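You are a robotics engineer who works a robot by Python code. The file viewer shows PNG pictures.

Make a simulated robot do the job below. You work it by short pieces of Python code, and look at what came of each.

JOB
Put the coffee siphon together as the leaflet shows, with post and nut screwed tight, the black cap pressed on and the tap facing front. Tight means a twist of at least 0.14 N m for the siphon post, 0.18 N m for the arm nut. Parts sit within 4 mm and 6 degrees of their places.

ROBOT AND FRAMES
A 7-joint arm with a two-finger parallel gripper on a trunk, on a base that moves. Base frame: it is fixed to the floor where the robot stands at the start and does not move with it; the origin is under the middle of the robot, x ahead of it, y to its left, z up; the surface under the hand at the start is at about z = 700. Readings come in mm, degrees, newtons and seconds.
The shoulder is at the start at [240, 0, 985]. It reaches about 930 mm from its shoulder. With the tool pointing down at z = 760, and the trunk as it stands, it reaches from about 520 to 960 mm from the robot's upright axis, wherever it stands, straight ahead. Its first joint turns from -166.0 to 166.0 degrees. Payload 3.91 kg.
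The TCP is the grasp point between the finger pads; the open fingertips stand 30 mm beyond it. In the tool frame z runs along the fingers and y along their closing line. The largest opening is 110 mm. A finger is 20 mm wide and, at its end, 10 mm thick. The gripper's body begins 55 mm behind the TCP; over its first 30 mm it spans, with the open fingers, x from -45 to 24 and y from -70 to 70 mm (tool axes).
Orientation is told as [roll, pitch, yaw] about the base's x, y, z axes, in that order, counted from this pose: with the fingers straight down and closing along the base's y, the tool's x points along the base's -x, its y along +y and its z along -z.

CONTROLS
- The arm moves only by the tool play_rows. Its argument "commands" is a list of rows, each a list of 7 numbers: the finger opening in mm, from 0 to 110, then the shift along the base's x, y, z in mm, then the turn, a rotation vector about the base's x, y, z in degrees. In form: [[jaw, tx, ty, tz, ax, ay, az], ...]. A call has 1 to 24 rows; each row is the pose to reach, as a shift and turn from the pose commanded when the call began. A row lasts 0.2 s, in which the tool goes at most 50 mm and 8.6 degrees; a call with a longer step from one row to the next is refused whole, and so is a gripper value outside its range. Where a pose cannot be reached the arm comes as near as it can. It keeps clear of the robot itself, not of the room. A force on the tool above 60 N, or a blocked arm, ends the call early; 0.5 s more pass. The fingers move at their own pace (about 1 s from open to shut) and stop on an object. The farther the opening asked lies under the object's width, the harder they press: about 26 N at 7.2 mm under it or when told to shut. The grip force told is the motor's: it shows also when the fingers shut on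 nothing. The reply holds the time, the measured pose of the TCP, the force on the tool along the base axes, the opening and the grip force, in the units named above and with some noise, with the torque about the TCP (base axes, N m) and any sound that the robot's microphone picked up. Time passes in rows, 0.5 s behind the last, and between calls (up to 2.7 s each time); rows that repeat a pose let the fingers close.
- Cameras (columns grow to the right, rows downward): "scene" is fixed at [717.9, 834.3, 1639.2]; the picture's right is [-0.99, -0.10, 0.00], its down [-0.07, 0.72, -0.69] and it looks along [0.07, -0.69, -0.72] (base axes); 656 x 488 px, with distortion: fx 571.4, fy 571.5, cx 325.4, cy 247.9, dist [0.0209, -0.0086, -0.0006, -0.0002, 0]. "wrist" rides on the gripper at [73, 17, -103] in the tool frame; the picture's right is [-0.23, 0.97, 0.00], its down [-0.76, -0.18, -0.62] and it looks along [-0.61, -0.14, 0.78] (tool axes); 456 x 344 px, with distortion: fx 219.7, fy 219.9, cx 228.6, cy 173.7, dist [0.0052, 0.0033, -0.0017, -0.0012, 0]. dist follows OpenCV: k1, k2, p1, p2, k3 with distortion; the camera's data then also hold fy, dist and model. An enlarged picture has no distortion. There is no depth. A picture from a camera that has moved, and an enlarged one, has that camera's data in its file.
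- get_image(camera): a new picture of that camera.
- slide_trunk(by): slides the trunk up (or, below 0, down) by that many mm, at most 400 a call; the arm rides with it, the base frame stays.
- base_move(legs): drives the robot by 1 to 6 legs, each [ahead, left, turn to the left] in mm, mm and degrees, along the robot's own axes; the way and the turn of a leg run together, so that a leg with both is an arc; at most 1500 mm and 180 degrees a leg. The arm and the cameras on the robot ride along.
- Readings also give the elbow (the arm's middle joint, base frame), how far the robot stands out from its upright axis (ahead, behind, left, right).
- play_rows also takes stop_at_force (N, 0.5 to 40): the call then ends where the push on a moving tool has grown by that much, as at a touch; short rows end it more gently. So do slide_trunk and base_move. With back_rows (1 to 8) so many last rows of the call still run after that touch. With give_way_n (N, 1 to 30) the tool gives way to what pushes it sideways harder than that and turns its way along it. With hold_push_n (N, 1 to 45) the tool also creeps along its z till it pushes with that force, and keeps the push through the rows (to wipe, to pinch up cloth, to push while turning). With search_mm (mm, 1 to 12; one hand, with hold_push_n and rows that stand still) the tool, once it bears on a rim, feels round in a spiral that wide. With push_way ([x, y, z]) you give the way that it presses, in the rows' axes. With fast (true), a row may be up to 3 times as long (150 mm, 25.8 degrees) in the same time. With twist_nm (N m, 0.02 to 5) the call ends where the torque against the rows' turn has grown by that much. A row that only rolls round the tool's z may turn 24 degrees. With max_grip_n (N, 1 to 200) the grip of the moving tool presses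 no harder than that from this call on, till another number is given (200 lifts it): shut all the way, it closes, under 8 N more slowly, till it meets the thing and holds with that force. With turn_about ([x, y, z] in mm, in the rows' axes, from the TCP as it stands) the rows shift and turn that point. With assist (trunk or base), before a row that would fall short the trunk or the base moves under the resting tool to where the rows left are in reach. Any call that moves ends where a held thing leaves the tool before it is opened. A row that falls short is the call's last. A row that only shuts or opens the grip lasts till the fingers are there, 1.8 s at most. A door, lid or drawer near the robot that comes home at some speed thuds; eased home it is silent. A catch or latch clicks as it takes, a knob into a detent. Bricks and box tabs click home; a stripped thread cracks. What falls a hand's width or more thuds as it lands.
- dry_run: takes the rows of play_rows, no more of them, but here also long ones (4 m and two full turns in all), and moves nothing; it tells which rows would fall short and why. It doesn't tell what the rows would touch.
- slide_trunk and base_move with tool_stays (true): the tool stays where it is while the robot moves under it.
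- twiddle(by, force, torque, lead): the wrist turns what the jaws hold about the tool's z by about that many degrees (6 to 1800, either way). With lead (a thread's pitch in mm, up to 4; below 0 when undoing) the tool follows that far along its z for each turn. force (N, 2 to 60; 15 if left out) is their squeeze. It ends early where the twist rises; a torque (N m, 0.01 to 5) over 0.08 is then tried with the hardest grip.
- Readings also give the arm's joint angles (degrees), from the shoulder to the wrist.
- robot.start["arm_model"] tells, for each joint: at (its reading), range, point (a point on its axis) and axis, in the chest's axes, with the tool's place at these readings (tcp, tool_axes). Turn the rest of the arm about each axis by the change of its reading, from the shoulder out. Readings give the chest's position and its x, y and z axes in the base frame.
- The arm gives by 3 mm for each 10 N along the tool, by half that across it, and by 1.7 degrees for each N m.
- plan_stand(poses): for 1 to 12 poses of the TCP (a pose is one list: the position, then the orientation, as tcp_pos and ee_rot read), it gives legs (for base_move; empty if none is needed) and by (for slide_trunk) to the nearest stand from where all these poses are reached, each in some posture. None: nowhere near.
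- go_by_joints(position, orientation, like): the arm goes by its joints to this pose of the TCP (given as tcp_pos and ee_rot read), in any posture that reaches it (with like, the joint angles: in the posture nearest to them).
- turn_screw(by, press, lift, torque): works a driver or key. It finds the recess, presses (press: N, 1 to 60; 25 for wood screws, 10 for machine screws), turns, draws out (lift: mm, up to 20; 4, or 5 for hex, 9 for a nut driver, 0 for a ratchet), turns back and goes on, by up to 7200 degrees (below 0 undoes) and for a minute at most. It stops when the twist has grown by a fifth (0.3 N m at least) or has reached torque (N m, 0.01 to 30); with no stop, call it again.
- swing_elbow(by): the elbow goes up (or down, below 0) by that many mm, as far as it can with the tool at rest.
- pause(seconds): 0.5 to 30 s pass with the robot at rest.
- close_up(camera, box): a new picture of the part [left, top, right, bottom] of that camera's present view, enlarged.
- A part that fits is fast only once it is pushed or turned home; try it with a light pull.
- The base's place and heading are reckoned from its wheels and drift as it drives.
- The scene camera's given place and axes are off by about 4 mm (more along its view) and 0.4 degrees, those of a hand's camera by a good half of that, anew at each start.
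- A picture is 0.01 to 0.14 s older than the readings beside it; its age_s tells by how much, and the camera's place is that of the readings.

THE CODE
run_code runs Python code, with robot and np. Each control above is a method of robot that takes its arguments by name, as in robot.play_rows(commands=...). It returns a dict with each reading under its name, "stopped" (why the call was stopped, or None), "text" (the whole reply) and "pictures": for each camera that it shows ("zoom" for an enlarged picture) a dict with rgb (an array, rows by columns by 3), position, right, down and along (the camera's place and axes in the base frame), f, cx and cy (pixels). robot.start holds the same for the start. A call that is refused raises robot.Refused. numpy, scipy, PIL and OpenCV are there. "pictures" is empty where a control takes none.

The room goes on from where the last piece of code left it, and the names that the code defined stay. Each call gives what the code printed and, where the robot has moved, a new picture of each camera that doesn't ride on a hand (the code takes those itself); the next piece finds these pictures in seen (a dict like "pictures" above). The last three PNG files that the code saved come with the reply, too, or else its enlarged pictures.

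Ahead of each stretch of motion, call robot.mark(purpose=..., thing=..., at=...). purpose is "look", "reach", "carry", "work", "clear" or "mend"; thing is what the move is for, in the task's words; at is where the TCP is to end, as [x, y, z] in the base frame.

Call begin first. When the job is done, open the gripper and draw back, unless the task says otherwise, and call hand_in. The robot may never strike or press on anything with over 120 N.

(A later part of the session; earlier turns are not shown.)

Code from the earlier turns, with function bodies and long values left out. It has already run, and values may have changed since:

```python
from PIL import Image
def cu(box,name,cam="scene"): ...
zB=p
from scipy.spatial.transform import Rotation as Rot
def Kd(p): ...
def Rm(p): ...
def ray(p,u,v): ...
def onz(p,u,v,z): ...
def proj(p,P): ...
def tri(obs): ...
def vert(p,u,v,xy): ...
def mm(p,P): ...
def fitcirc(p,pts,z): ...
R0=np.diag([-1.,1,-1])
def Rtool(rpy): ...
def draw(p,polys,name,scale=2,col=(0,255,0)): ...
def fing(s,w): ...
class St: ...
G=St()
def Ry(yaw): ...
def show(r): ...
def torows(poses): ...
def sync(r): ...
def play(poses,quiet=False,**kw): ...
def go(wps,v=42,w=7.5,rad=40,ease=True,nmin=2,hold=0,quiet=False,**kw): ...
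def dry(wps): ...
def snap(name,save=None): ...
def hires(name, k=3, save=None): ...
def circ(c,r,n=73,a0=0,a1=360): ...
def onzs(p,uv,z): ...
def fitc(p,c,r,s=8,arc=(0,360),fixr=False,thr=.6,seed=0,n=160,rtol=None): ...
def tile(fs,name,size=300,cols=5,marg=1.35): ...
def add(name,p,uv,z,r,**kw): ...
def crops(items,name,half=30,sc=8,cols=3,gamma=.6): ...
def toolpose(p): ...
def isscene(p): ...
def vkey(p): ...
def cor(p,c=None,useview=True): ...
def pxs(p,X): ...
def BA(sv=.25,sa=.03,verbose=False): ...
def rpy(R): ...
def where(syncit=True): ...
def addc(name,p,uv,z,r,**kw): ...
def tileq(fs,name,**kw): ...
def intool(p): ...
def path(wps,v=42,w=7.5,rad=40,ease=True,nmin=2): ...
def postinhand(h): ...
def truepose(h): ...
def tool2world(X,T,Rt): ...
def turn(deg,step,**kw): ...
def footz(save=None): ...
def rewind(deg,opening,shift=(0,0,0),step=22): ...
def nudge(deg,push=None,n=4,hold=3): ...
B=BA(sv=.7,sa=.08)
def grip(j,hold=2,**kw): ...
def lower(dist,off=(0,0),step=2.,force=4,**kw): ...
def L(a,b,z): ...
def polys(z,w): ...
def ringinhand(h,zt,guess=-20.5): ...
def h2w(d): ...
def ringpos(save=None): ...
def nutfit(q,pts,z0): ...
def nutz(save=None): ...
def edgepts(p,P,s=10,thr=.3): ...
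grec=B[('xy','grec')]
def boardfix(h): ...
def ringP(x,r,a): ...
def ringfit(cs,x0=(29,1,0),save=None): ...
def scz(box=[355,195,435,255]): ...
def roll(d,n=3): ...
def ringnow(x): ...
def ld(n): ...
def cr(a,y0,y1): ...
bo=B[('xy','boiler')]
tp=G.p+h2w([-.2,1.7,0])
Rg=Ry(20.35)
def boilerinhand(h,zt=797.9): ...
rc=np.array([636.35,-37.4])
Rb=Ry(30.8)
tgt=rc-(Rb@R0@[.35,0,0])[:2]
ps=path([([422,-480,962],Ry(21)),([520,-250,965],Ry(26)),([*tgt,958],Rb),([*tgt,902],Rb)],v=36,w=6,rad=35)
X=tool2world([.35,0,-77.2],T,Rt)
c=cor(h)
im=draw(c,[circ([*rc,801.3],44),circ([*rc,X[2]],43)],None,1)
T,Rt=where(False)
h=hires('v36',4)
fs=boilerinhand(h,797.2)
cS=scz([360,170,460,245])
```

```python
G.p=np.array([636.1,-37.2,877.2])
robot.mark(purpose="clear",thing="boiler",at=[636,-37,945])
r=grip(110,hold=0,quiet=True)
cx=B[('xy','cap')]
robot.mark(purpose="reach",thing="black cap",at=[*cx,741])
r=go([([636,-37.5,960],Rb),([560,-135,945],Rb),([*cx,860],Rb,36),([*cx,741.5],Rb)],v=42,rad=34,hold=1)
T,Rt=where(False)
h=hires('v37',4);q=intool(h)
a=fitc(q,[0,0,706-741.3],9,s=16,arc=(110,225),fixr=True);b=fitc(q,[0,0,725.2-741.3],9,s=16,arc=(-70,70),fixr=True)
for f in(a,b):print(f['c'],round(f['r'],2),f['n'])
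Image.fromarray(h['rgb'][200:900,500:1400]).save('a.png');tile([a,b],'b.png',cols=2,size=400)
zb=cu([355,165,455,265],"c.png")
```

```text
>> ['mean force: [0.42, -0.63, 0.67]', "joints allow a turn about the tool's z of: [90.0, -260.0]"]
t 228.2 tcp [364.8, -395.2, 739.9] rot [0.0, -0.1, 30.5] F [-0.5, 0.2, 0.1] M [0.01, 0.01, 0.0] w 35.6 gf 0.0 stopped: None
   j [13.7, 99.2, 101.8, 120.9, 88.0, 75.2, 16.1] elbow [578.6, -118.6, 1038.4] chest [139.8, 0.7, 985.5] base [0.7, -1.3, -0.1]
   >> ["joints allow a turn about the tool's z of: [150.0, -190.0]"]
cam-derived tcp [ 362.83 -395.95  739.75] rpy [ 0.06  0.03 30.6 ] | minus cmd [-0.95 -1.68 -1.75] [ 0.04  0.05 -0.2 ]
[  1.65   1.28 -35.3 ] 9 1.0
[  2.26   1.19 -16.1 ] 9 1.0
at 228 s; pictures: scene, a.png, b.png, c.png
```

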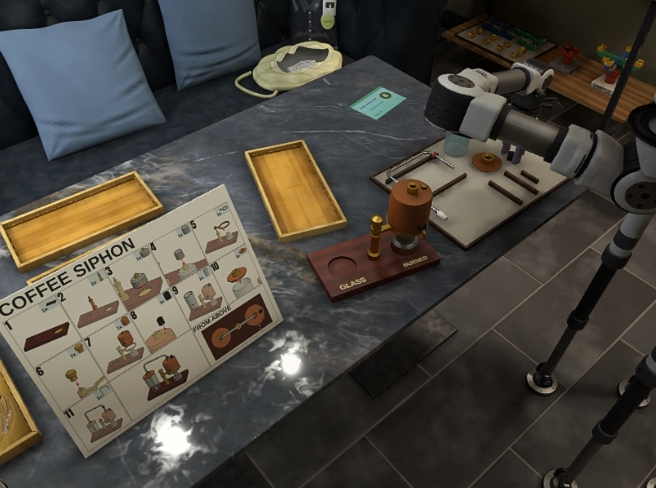

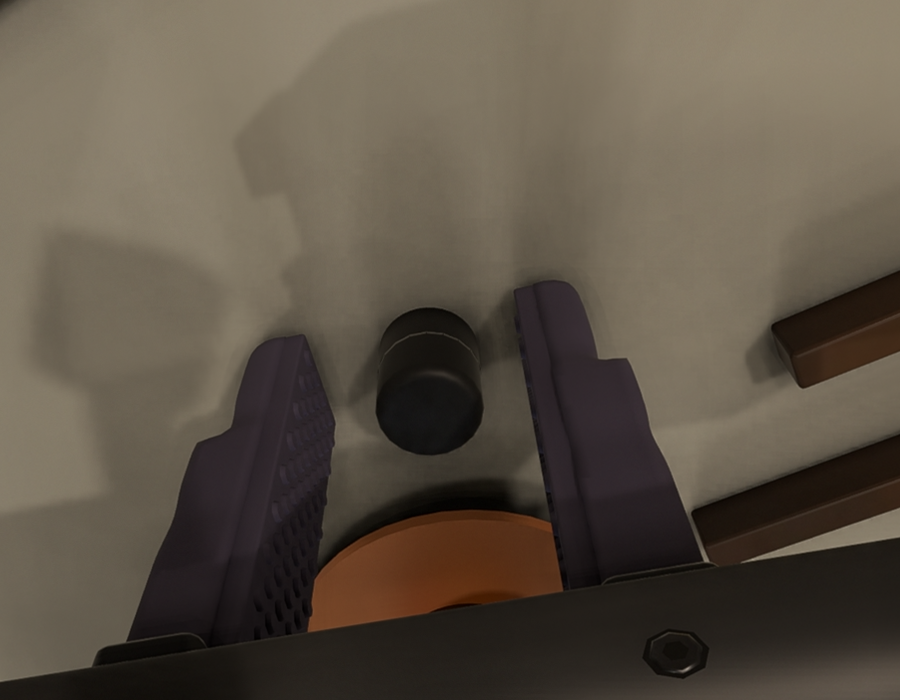

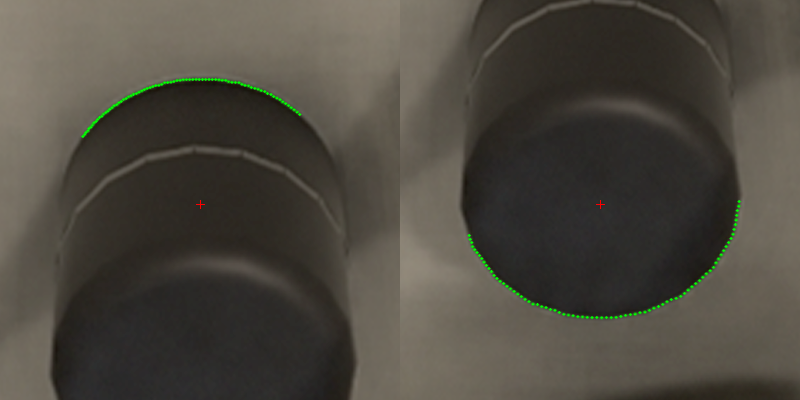

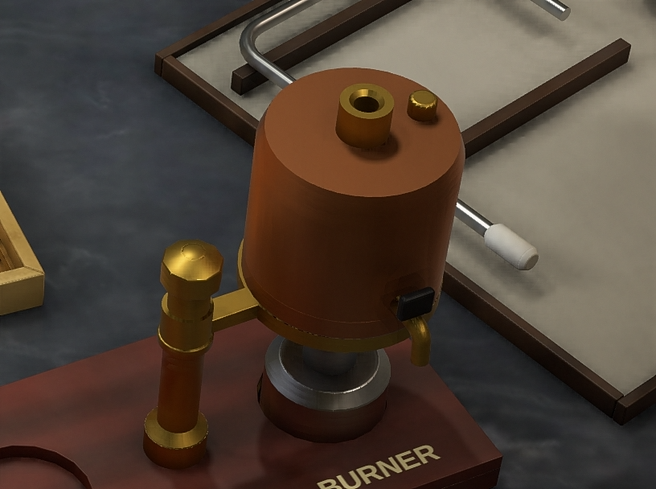

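```python
cb=cor(zb)
a=fitc(cb,[*rc,879.4],40,s=6);b=fitc(cb,[*rc,895.4],11,s=5)
fl0=rc-28.1*np.array([np.cos(np.radians(30.8)),np.sin(np.radians(30.8))]);d=fitc(cb,[*fl0,886.6],4.6,s=4)
for f in(a,b,d):print(f['c'],round(f['r'],2),f['n'])
print(fl0)
tp=G.p+h2w([.8,1.2,.8])
r=play([(tp,G.R.copy(),G.jaw)]+[(tp,G.R.copy(),0.)]*3)
G.p=np.r_[cx,740.7]
h=hires('v38',4);q=intool(h)
a=fitc(q,[0,0,-34.7],9,s=10,arc=(125,215),fixr=True);b=fitc(q,[0,0,-15.5],9,s=10,arc=(-60,40),fixr=True)
for f in(a,b):print(f['c'],round(f['r'],2),f['n'])
robot.mark(purpose="carry",thing="black cap",at=[*fl0,914])
r=go([([368,-385,850],Rb),([520,-170,950],Rb),([*fl0,962],Rb),([*fl0,938],Rb)],v=40,rad=34,hold=1)
T,Rt=where(False)
h=hires('v39',4);q=intool(h);c=cor(h)
a=fitc(q,[0,0,-34.7],9,s=10,arc=(125,215),fixr=True);print(a['c'],a['n'],tool2world(a['c'],T,Rt))
b=fitc(c,[*rc,879.4],40,s=14);print(b['c'],b['r'],b['n'])
Image.fromarray(h['rgb'][200:900,500:1400]).save('a.png')
zb=cu([385,155,445,200],"c.png")
```

```text
[635.89 -36.77 879.4 ] 39.99 0.96875
[635.82 -36.9  895.4 ] 11.02 1.0
[611.18 -52.38 886.6 ] 4.62 0.79375
[612.21 -51.79]
t 229.5 tcp [364.3, -393.2, 741.8] rot [0.0, -0.1, 30.5] F [-1.1, -0.4, -0.5] M [0.04, 0.03, -0.01] w 17.1 gf 26.3 stopped: None
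   j [13.4, 99.4, 101.6, 121.4, 87.9, 75.2, 16.0] elbow [578.4, -115.4, 1037.0] chest [139.8, 0.7, 985.5] base [0.7, -1.3, -0.1]
   >> ['mean force: [0.1, -0.13, 0.07]', "joints allow a turn about the tool's z of: [150.0, -190.0]"]
[  0.11  -0.17 -34.7 ] 9 1.0
[  0.31  -0.15 -15.5 ] 9 1.0
t 233.1 tcp [610.6, -49.1, 938.8] rot [0.0, -0.1, 30.5] F [-0.2, 0.1, -0.3] M [0.03, -0.01, 0.0] w 17.0 gf 25.7 stopped: None
   j [-57.3, 104.9, 71.1, 122.7, 67.1, 97.1, 80.2] elbow [456.6, 269.9, 1087.0] chest [139.6, -0.4, 982.3] base [0.7, -1.3, -0.1]
   >> ["joints allow a turn about the tool's z of: [90.0, -260.0]"]
cam-derived tcp [610.62 -49.48 940.38] rpy [ 0.02  0.01 30.54] | minus cmd [-1.59  2.31  2.38] [ 0.01  0.02 -0.26]
[  0.1   -0.22 -34.7 ] 0.95 [610.81 -49.61 905.68]
[636.57 -37.36 879.4 ] 40.18746508160633 0.675
at 233 s; pictures: scene, a.png, c.png
```

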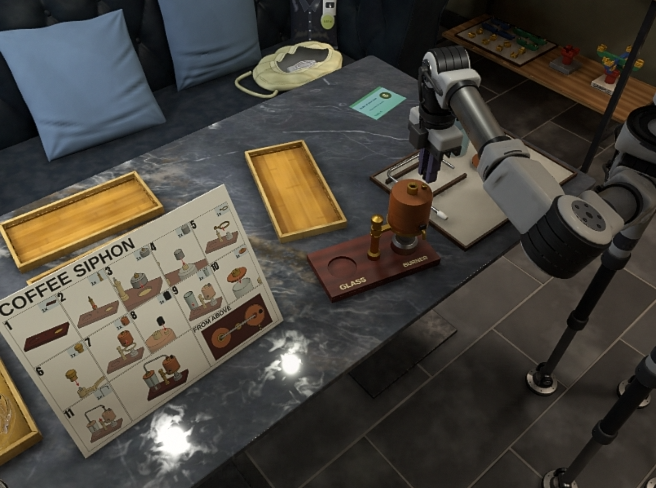

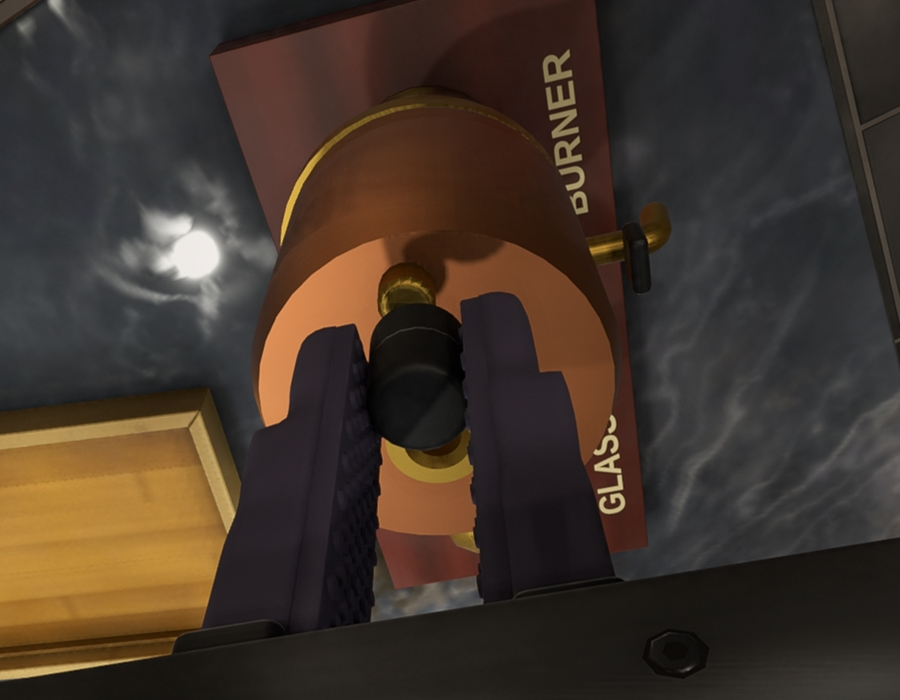

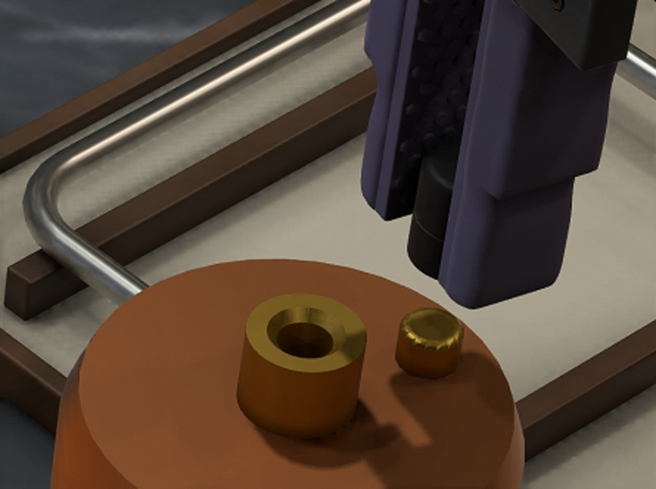

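```python
def capoff(h):
    q=intool(h);c=cor(h);T,Rt=toolpose(h)
    a=fitc(q,[0,0,-34.7],9,s=10,arc=(125,215),fixr=True);X=tool2world(a['c'],T,Rt)
    b=fitc(c,[*rc,879.4],40,s=14);F=b['c'][:2]-28.1*np.array([np.cos(np.radians(30.9)),np.sin(np.radians(30.9))])
    print('cap',X,a['n'],'boiler',b['c'],b['r'],b['n'],'offset',F-X[:2]);return F-X[:2],X,F
o,X,F=capoff(h)
d=fitc(cor(h),[*F,879.4],6,s=6,arc=(150,270),fixr=True);print(d['c'],d['n'],F)
tp=G.p+[o[0]*.9,o[1]*.9,-14.5]
r=go([(tp+[0,0,7],None),(tp,None)],v=6,hold=1)
h=hires('v40',4);o,X,F=capoff(h)
Image.fromarray(h['rgb'][350:750,700:1150]).resize((900,800),Image.BICUBIC).save('a.png')
zb=cu([385,155,445,200],"c.png")
```

```text
cap [610.81 -49.61 905.68] 0.95 boiler [636.57 -37.36 879.4 ] 40.18746508160633 0.675 offset [ 1.65 -2.18]
[612.49 -51.7  879.4 ] 0.975 [612.46 -51.79]
t 234.1 tcp [612.7, -53.5, 924.2] rot [0.0, -0.1, 30.5] F [0.8, -0.1, 0.4] M [0.0, 0.0, -0.01] w 17.0 gf 26.1 stopped: None
   j [-56.7, 104.0, 73.0, 123.3, 68.9, 95.9, 79.8] elbow [458.7, 272.5, 1080.5] chest [139.6, -0.4, 982.3] base [0.7, -1.3, -0.1]
   >> ["joints allow a turn about the tool's z of: [90.0, -260.0]"]
cap [612.37 -52.57 890.37] 0.9875 boiler [636.07 -37.39 879.4 ] 40.15549660699462 0.6625 offset [-0.42  0.75]
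at 234 s; pictures: scene, a.png, c.png
```

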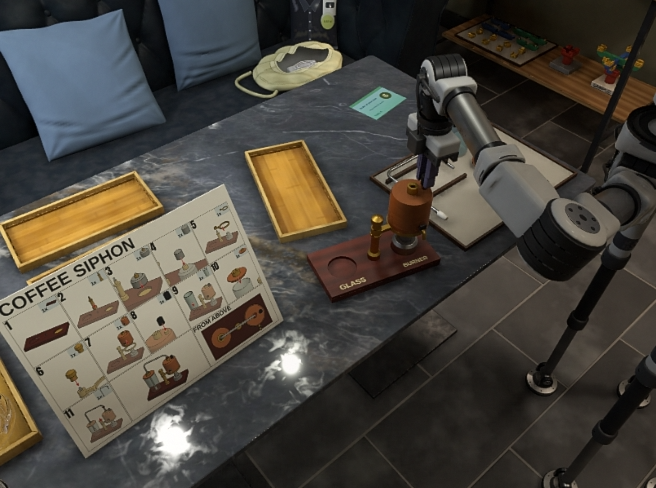

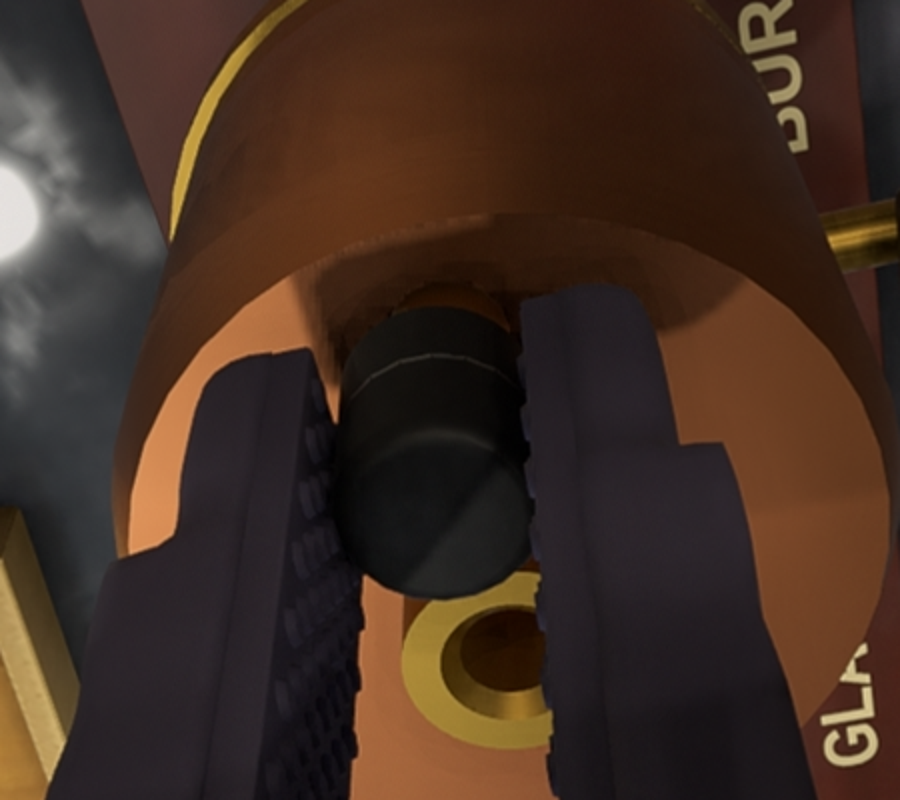

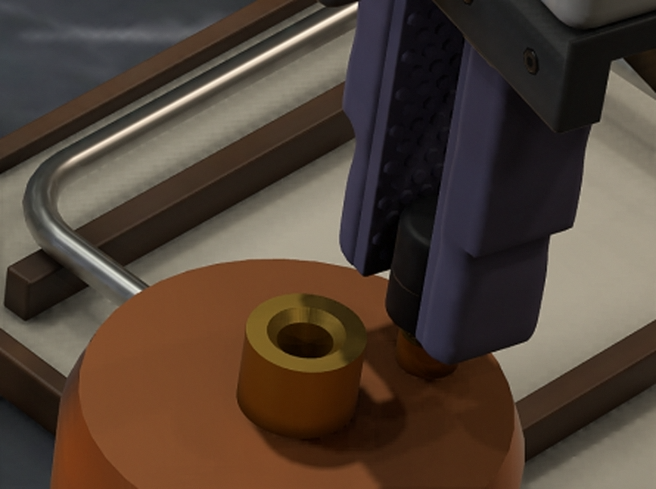

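```python
r=lower(12,(-.3,.6),step=1.2,force=4)
h=hires('v41',4);o,X,F=capoff(h)
Image.fromarray(h['rgb'][350:750,700:1150]).resize((900,800),Image.BICUBIC).save('a.png')
zb=cu([385,155,445,200],"c.png")
```

```text
t 236.9 tcp [613.4, -51.8, 915.5] rot [0.0, -0.1, 30.5] F [0.1, -0.4, 0.4] M [0.06, 0.02, 0.02] w 17.0 gf 26.7 stopped: stopped in row 10: the force on the tool changed by as much as was asked; the commanded pose now lies on the row's line, as far along as the tool got
   j [-56.8, 103.3, 74.3, 123.9, 70.1, 95.2, 79.7] elbow [459.5, 271.0, 1073.3] chest [139.6, -0.4, 982.3] base [0.7, -1.3, -0.1]
   >> ["joints allow a turn about the tool's z of: [90.0, -260.0]", "stopped in row 10: the force on the tool changed by as much as was asked; the commanded pose now lies on the row's line, as far along as the tool got"]
cap [614.17 -51.97 879.78] 0.91875 boiler [637.62 -37.63 879.4 ] 40.078712234193084 0.6375 offset [-0.66 -0.09]
at 237 s; pictures: scene, a.png, c.png
```

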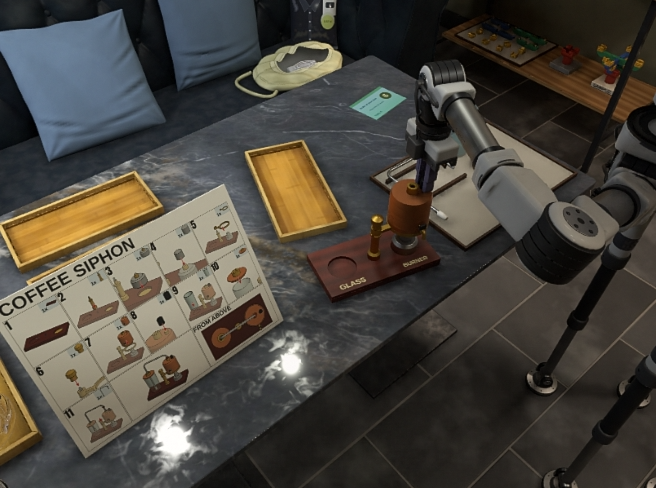

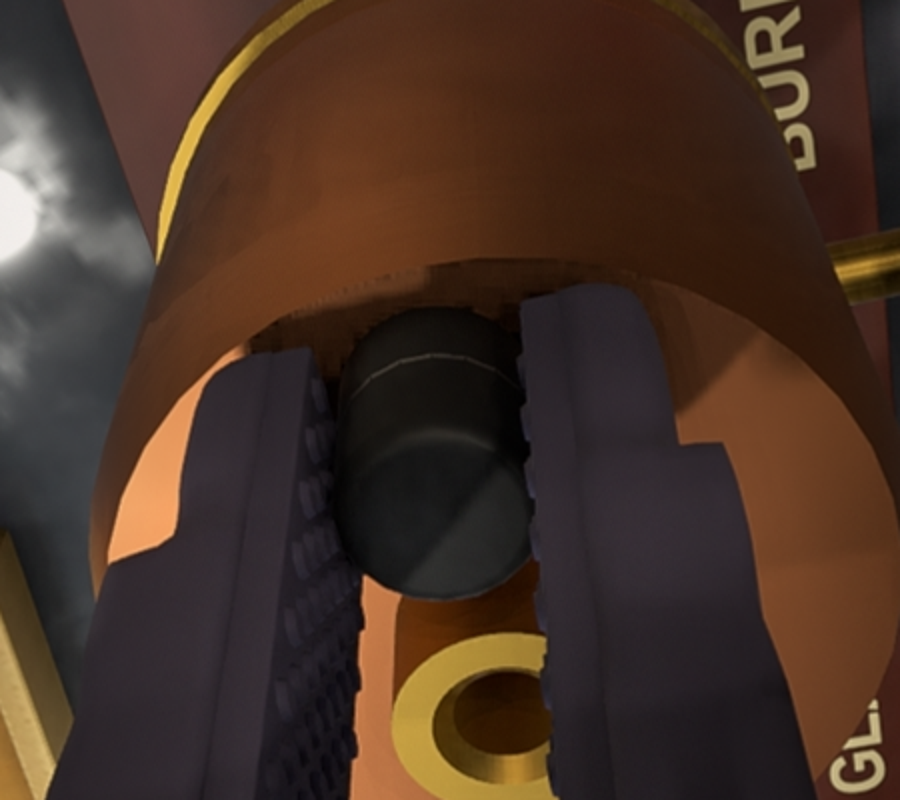

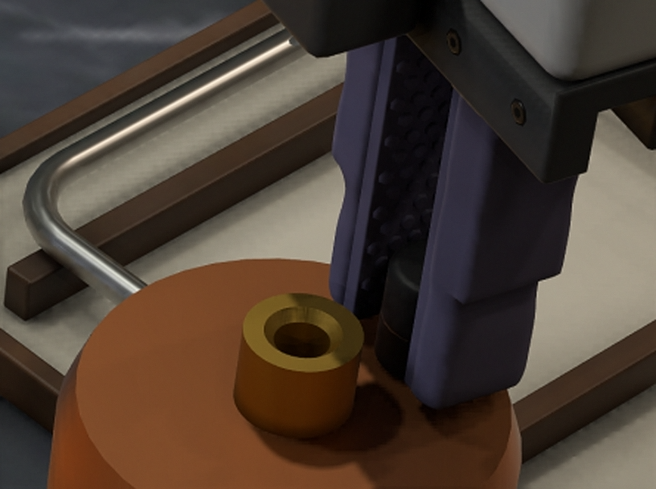

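```python
robot.mark(purpose="work",thing="black cap",at=[612.5,-51.8,914])
r=robot.play_rows(commands=[[0,0,0,0,0,0,0]]*7,hold_push_n=15);G.last=r;sync(r);print(r['text'])
h=hires('v42',4);o,X,F=capoff(h)
Image.fromarray(h['rgb'][350:750,700:1150]).resize((900,800),Image.BICUBIC).save('a.png')
zb=cu([385,155,445,200],"c.png")
```

```text
time: 238.4
tcp_pos: [613.6, -51.3, 913.8]
ee_rot: [0.0, -0.1, 30.5]
contact_force: [-2.4, -0.3, 14.4]
mean force: [-1.89, -0.1, 12.49]
torque: [0.06, 0.04, 0.04]
gripper_width: 17.0
grip_force: 25.8
joint angles: [-56.7, 103.1, 74.5, 124.0, 70.4, 95.1, 79.7]
elbow: [458.3, 275.9, 1078.3]
joints allow a turn about the tool's z of: [90.0, -260.0]
trunk travel left (down, up): [-498.0, 185.0]
robot x, y, heading: [0.7, -1.3, -0.1]
stands out: [662.0, 340.0, 340.0, 340.0]
chest position: [138.7, 1.1, 983.1]
chest axes: [[1.0, 0.0, 0.0012], [0.0, 1.0, -0.0001], [-0.0012, 0.0001, 1.0]]
heard: snap
cap [613.58 -52.97 878.42] 0.975 boiler [637.2  -38.66 879.4 ] 40.10885309662348 0.61875 offset [-0.48 -0.11]
at 238 s; pictures: scene, a.png, c.png
```

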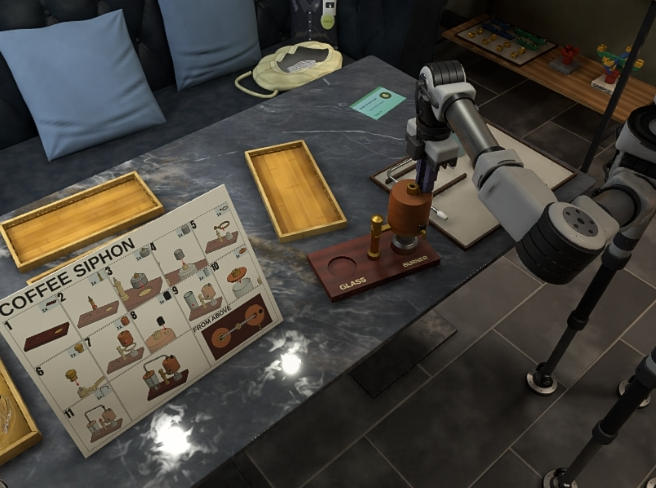

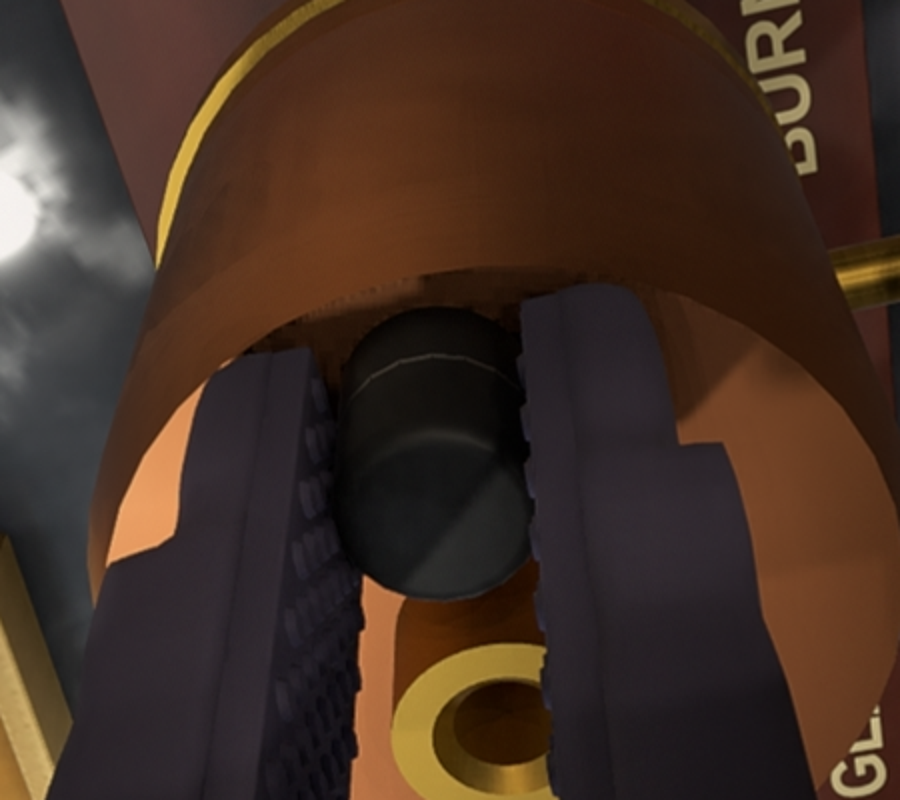

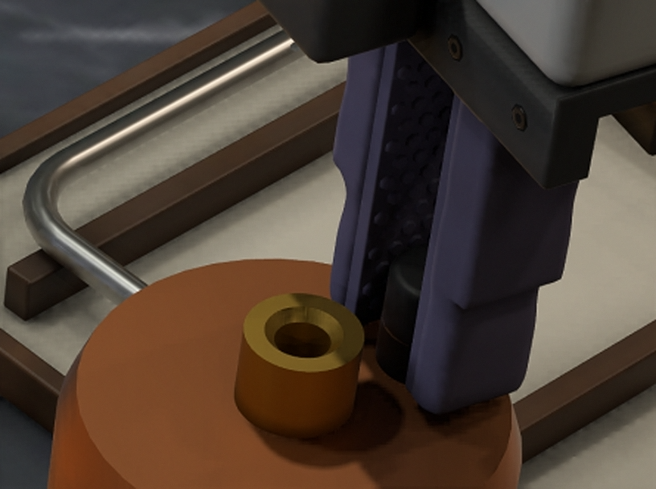

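```python
r=robot.play_rows(commands=[[0,0,0,d,0,0,0] for d in (2,3.8,4.8,5.4,5.4,5.4,5.4)]);G.last=r;sync(r);print([l for l in r['text'].split('\n') if any(k in l for k in('tcp','force','heard','stopped'))])
h=hires('v43',4);o,X,F=capoff(h)
Image.fromarray(h['rgb'][350:750,700:1150]).resize((900,800),Image.BICUBIC).save('a.png')
zb=cu([385,155,445,200],"c.png")
```

```text
['tcp_pos: [613.7, -51.1, 914.0]', 'contact_force: [0.5, -0.1, 3.3]', 'mean force: [-0.2, 0.07, 2.24]', 'grip_force: 25.5']
cap [613.69 -52.81 878.51] 0.95625 boiler [637.36 -38.47 879.4 ] 40.10467048294214 0.61875 offset [-0.44 -0.09]
at 240 s; pictures: scene, a.png, c.png
```

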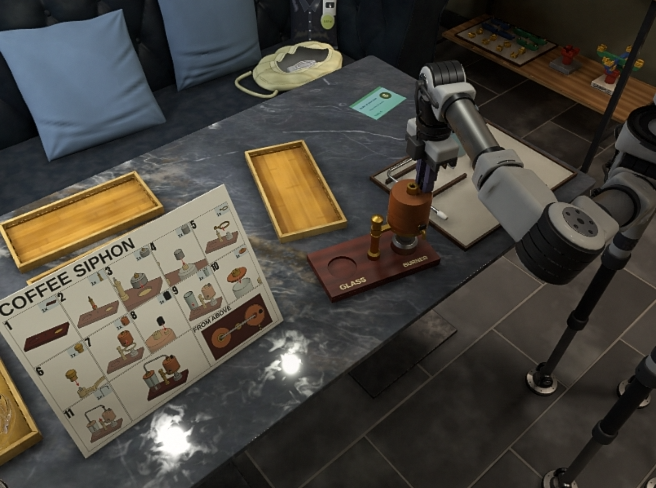

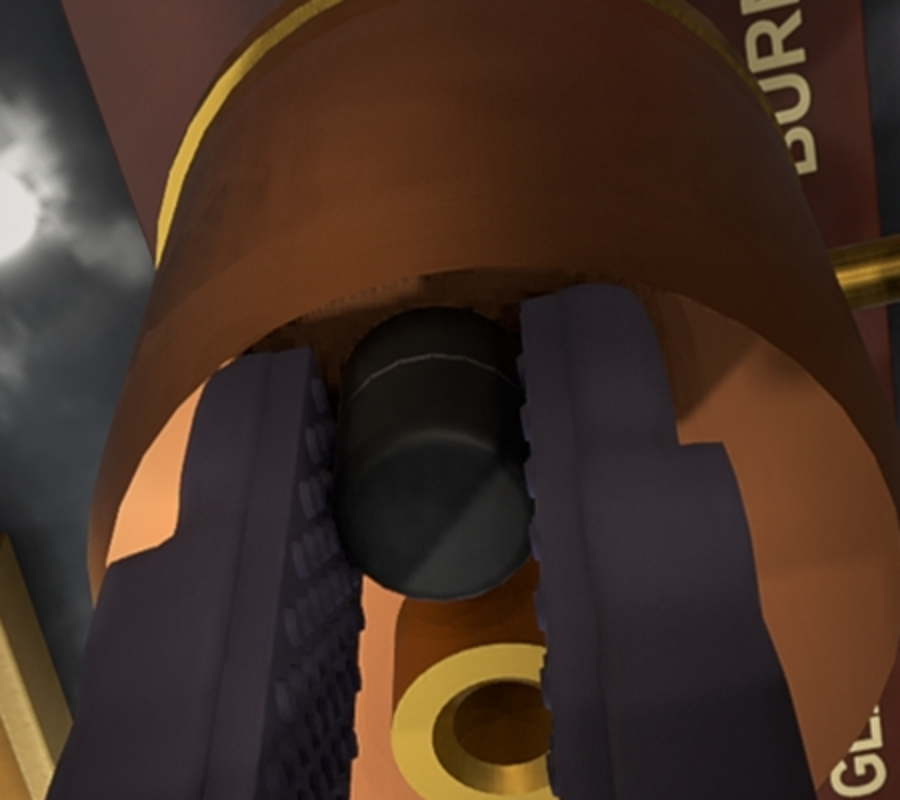

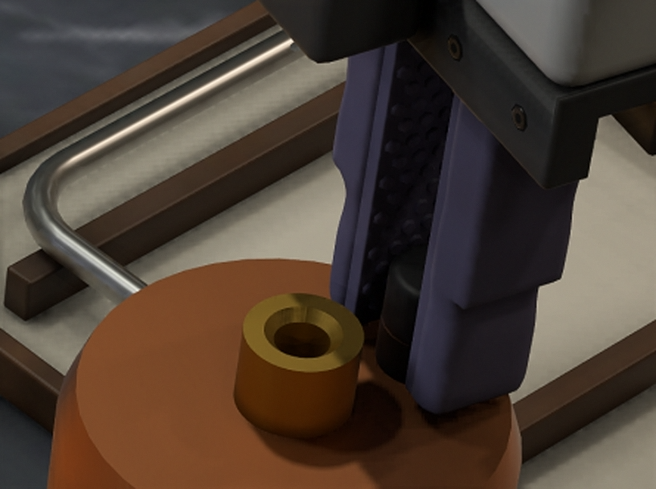

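```python
r=robot.play_rows(commands=[[0,0,0,d,0,0,0] for d in (1,1.8,1.8,1.8,1.8,1.8)]);G.last=r;sync(r);print([l for l in r['text'].split('\n') if any(k in l for k in('tcp','force','heard','stopped'))])
h=hires('v44',4);o,X,F=capoff(h)
zb=cu([385,155,445,200],"c.png")
```

```text
['tcp_pos: [613.0, -51.7, 913.9]', 'contact_force: [0.4, -0.2, -2.1]', 'mean force: [-0.07, 0.18, -2.25]', 'grip_force: 25.9']
cap [612.99 -51.58 877.64] 0.99375 boiler [635.88 -37.53 879.4 ] 39.73576141763189 0.58125 offset [-1.23 -0.38]
at 241 s; pictures: scene, c.png
```

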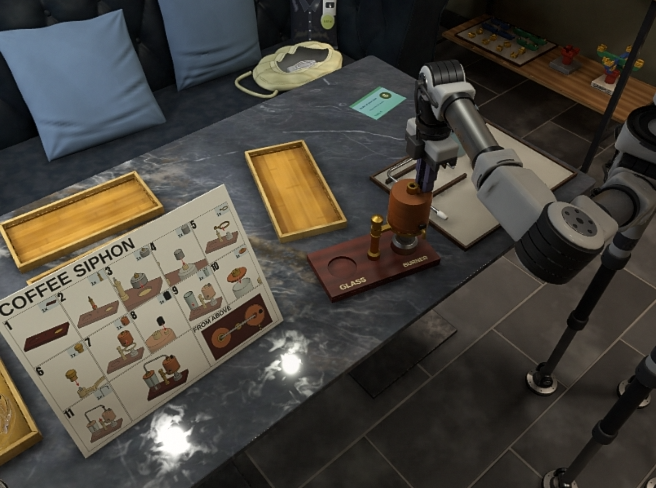

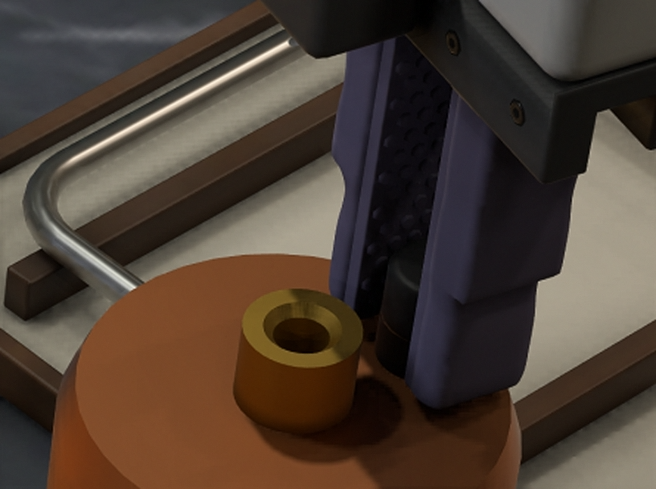

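```python
cs=cor(robot.get_image(camera="scene")["pictures"]["scene"])
BR=onz(cs,283,318,700);BL=onz(cs,84,458,700);print(BR,BL,np.linalg.norm(BR-BL))
e=(BR-BL)/np.linalg.norm(BR-BL);o,rr=ray(cs,223,183);t=((BR-o)@e)/(rr@e);TR=o+t*rr;print('top right',TR,np.linalg.norm(TR-BR))
for uv in[(280,240),(347,222),(303,140),(245,151)]:print(onz(cs,*uv,730))
zl=cu([200,120,360,330],"a.png")
# glass profile
gl=B[('xy','glass')]
c=cor(zB);draw(c,[circ([*gl,837.2],36),circ([*gl,706],30.5),circ([*gl,712],27.8)],'b.png',2)
```

```text
[873.74 171.23 700.  ] [1157.82  490.6   700.  ] 427.43630517543806
top right [986.59  70.85 960.13] 300.79271241002994
[908.84 -15.76 730.  ]
[766.41 -88.81 730.  ]
[ 907.66 -385.03  730.  ]
[1050.35 -321.3   730.  ]
at 241 s; pictures: a.png, b.png
```

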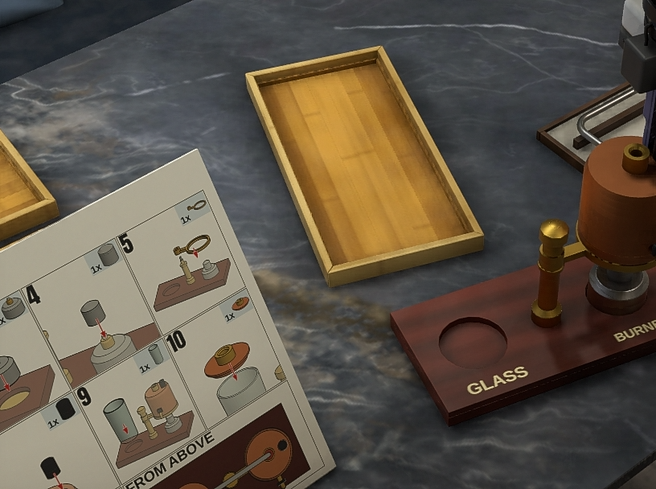

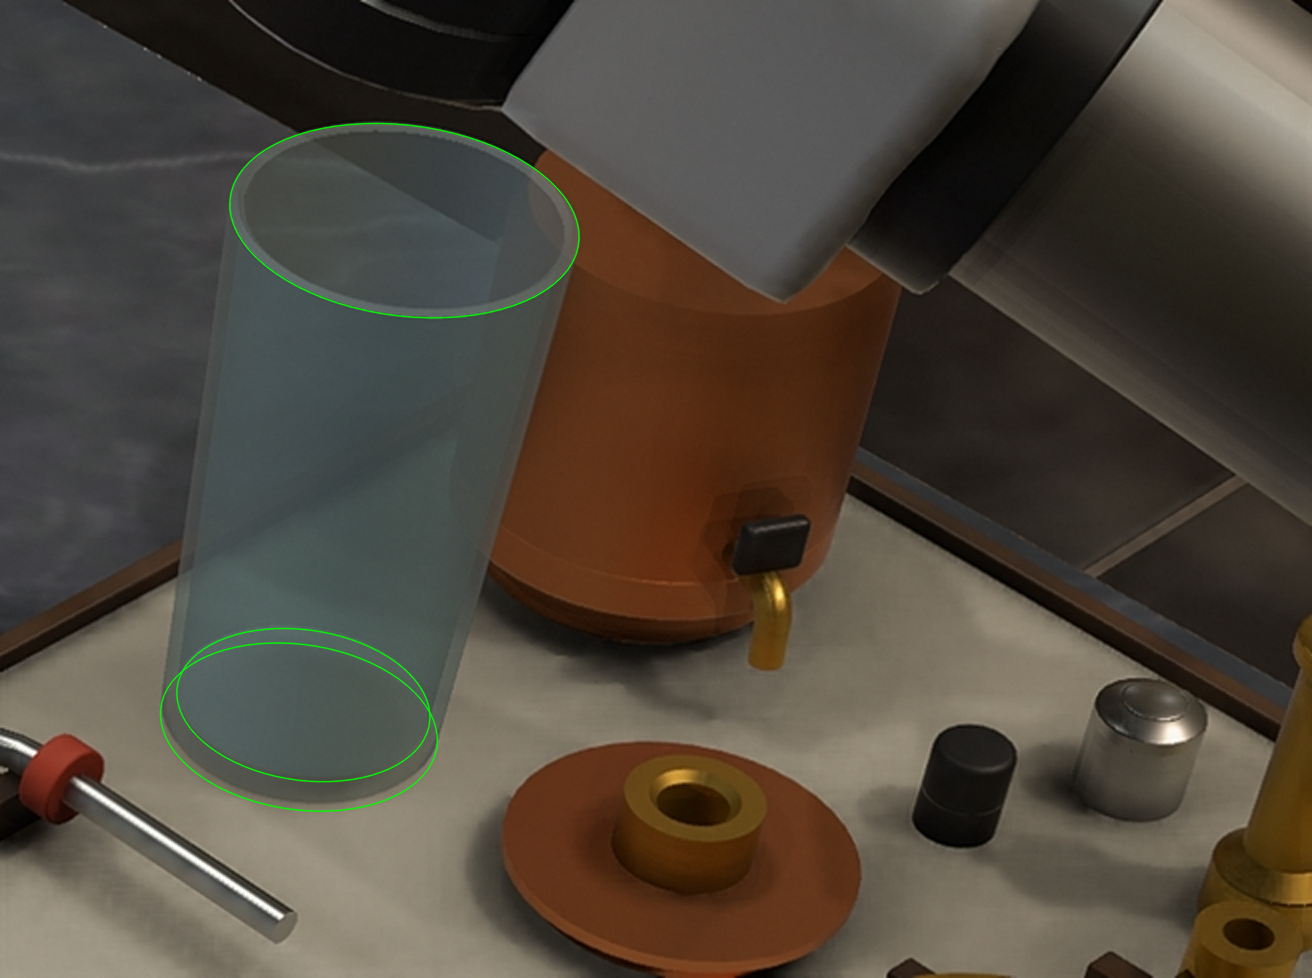

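```python
G.p=np.array([613.0,-51.6,915.3]);G.R=Ry(30.5)
robot.mark(purpose="clear",thing="black cap",at=[612,-52,960])
r=play([(G.p+[0,0,-1.5],G.R.copy(),0.),(G.p+[0,0,-1.5],G.R.copy(),0.),(G.p+[0,0,-1.5],G.R.copy(),96.)],quiet=True)
robot.mark(purpose="reach",thing="glass",at=[*gl,832])
r=go([([611,-54,965],Rb),([*gl,930],Rb),([*gl,832],Rb)],v=40,rad=34,hold=1)
T,Rt=where(False)
h=hires('v45',4);q=intool(h)
def glassinhand(h,zt):
    q=intool(h)
    a=fitc(q,[0,0,837.2-zt],36,s=14,rtol=.7);b=fitc(q,[0,0,837.2-zt],33,s=14,rtol=.7);d=fitc(q,[0,0,706.5-zt],30,s=8,arc=(110,250),rtol=1)
    for f in(a,b,d):print(f['c'],round(f['r'],2),f['n'])
    return a,b,d
fs=glassinhand(h,832)
Image.fromarray(h['rgb'][100:1000,300:1500]).save('a.png');tile(fs,'b.png',cols=3,size=400)
zb=cu([355,165,455,265],"c.png")
```

```text
>> ['mean force: [-0.48, -0.43, 0.44]', "joints allow a turn about the tool's z of: [90.0, -260.0]"]
t 246.0 tcp [504.8, -415.7, 831.1] rot [0.0, -0.1, 31.1] F [-0.2, -0.1, 0.9] M [-0.02, 0.0, 0.03] w 96.0 gf 0.1 stopped: None
   j [4.7, 103.5, 92.6, 104.8, 77.5, 84.1, 40.3] elbow [587.8, -62.9, 1063.1] chest [139.3, -0.9, 983.5] base [0.7, -1.3, -0.1]
   >> ["joints allow a turn about the tool's z of: [130.0, -220.0]"]
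cam-derived tcp [ 503.9  -415.43  831.18] rpy [-0.1   0.12 31.21] | minus cmd [-1.24 -1.26 -0.82] [-0.15  0.05  0.41]
[1.73 0.79 5.2 ] 36.55 0.7125
[1.74 0.8  5.2 ] 33.5 0.61875
[   2.4     0.55 -125.5 ] 31.15 0.90625
at 246 s; pictures: scene, a.png, b.png, c.png
```

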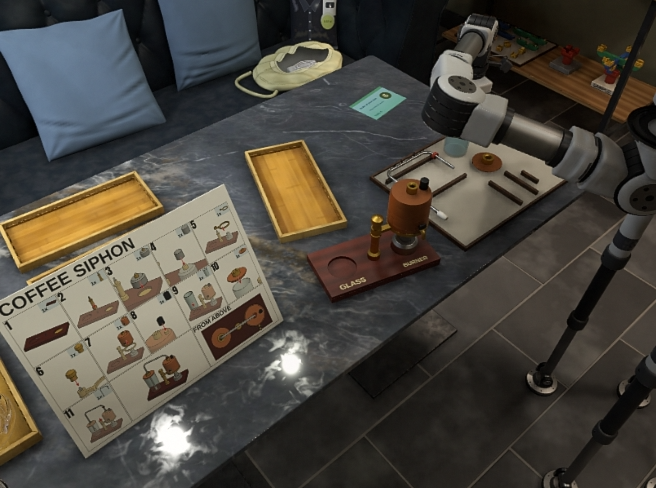

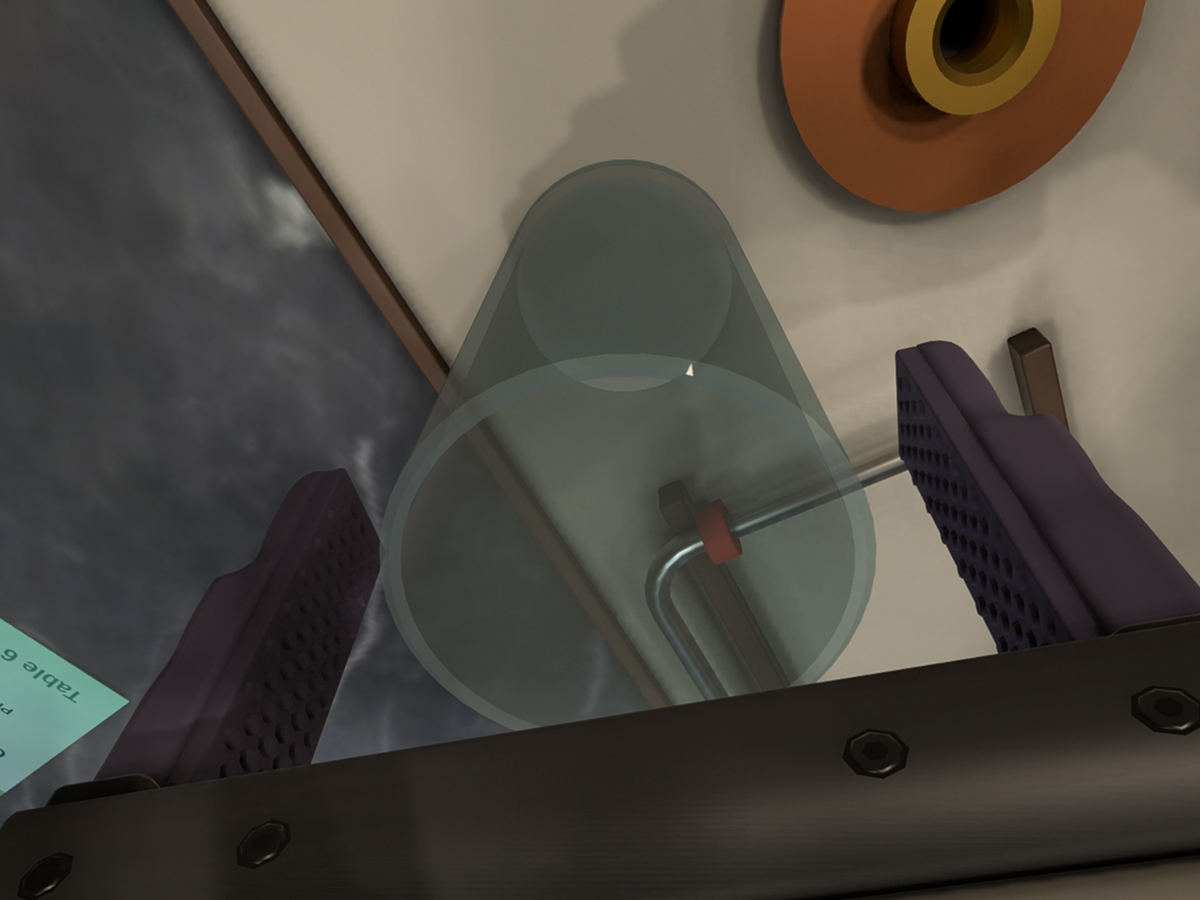

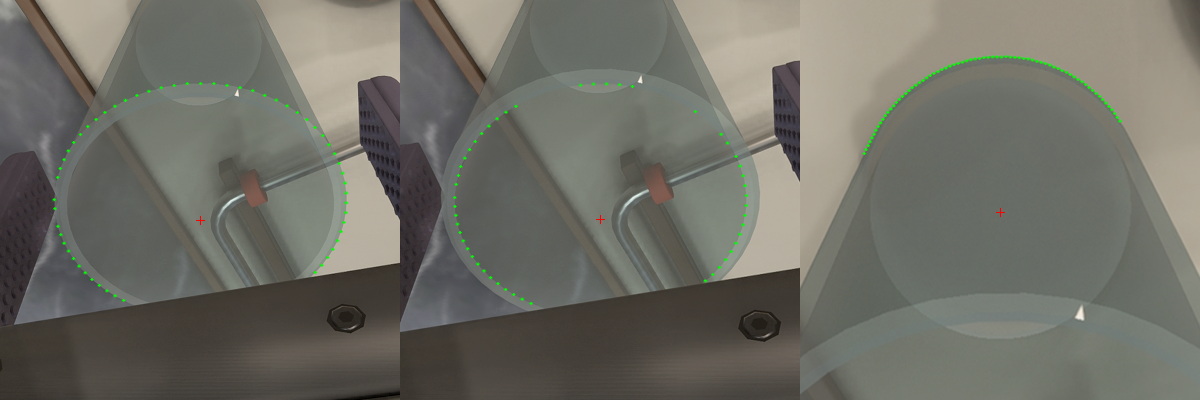

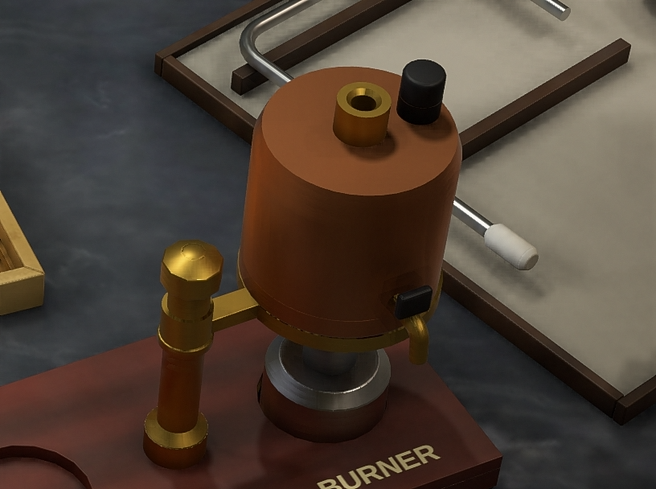

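```python
tp=G.p+h2w([.7,1.0,0])
r=play([(tp,G.R.copy(),G.jaw)]+[(tp,G.R.copy(),0.)]*6,max_grip_n=16)
G.p=np.r_[gl,830.7];G.R=Ry(31.1)
robot.mark(purpose="carry",thing="glass",at=[*grec,837])
r=go([(G.p+[0,0,25],None)],v=10,hold=1)
h=hires('v46',4);fs=glassinhand(h,830.6);tile(fs,'b.png',cols=3,size=400)
```

```text
t 248.7 tcp [503.8, -413.3, 831.5] rot [0.0, -0.1, 31.1] F [1.1, 0.6, 0.1] M [0.0, 0.02, 0.01] w 71.5 gf 14.6 stopped: None
   j [4.4, 103.5, 92.5, 105.2, 77.5, 84.1, 40.3] elbow [586.3, -62.5, 1063.6] chest [139.4, -0.9, 983.5] base [0.7, -1.3, -0.1]
   >> ['mean force: [0.2, -0.35, 0.28]', "joints allow a turn about the tool's z of: [130.0, -220.0]"]
t 250.0 tcp [504.8, -413.5, 855.8] rot [-0.1, -0.1, 31.1] F [0.5, 0.7, -2.2] M [0.02, 0.03, 0.02] w 71.5 gf 14.5 stopped: None
   j [4.2, 105.3, 90.2, 104.5, 75.3, 86.0, 40.8] elbow [583.4, -62.1, 1077.3] chest [139.5, -1.0, 983.4] base [0.7, -1.3, -0.1]
   >> ["joints allow a turn about the tool's z of: [130.0, -220.0]"]
[ 0.01 -0.04  6.6 ] 36.13 0.68125
[ 0.01 -0.03  6.6 ] 33.11 0.7
[   1.15   -0.74 -124.1 ] 30.96 0.8875
at 250 s; pictures: scene, b.png
```

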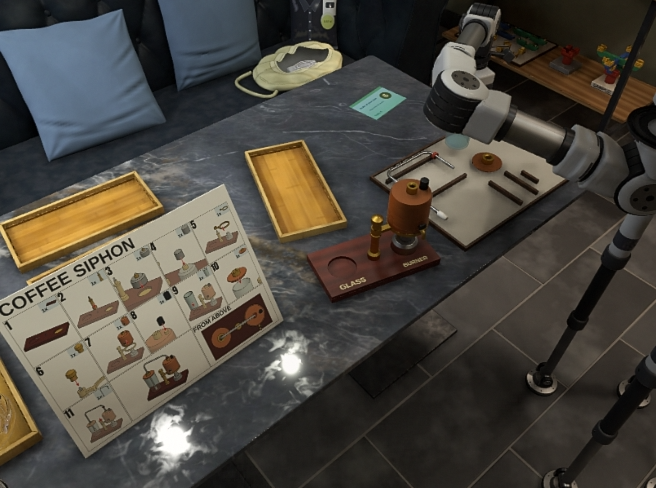

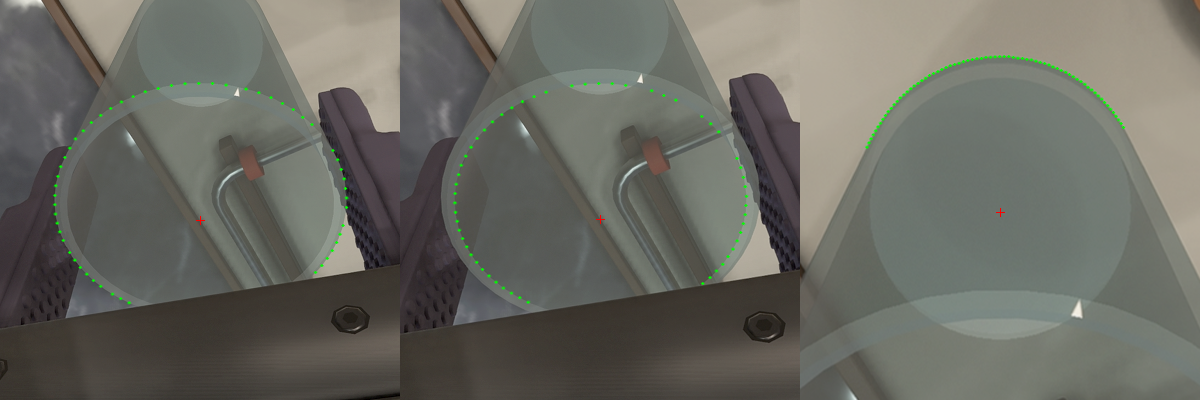

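```python
tgt=grec-(Rb@R0@[.6,-.5,0])[:2]
ps=path([([510,-408,912],Rb),([785,-135,912],Rb),([783,5,905],Rb),([*tgt,892],Rb),([*tgt,854],Rb)],v=32,rad=40);print(len(ps))
r=play(ps+[ps[-1]])
T,Rt=where(False)
h=hires('v47',4);fs=glassinhand(h,830.6)
q=intool(h);c=cor(h)
Image.fromarray(h['rgb'][150:650,650:1200]).resize((1100,1000),Image.BICUBIC).save('a.png')
cS=scz([310,225,380,277+10])
X=tool2world(fs[2]['c'],T,Rt);print(X)
draw(cS,[circ([*grec,X[2]],30.6),circ([*grec,720.77],31.5)],'b.png',2)
```

```text
22
t 254.8 tcp [765.4, 40.3, 852.4] rot [-0.2, 0.1, 30.5] F [0.4, 0.3, -2.0] M [-0.01, -0.03, -0.02] w 71.5 gf 14.0 stopped: None
   j [-53.2, 97.6, 85.8, 96.4, 82.0, 93.2, 105.7] elbow [480.6, 264.4, 1033.2] chest [139.5, -0.9, 983.4] base [0.7, -1.3, -0.1]
   >> ["joints allow a turn about the tool's z of: [60.0, -280.0]"]
cam-derived tcp [765.01  41.34 852.23] rpy [-0.08 -0.   30.6 ] | minus cmd [ 0.33  1.68 -1.77] [-0.07 -0.04 -0.2 ]
[ 0.02 -0.03  6.6 ] 36.14 0.6625
[ 0.03 -0.03  6.6 ] 33.1 0.69375
[   1.11   -0.7  -124.1 ] 30.96 0.83125
[766.42  41.15 728.13]
at 255 s; pictures: scene, a.png, b.png
```

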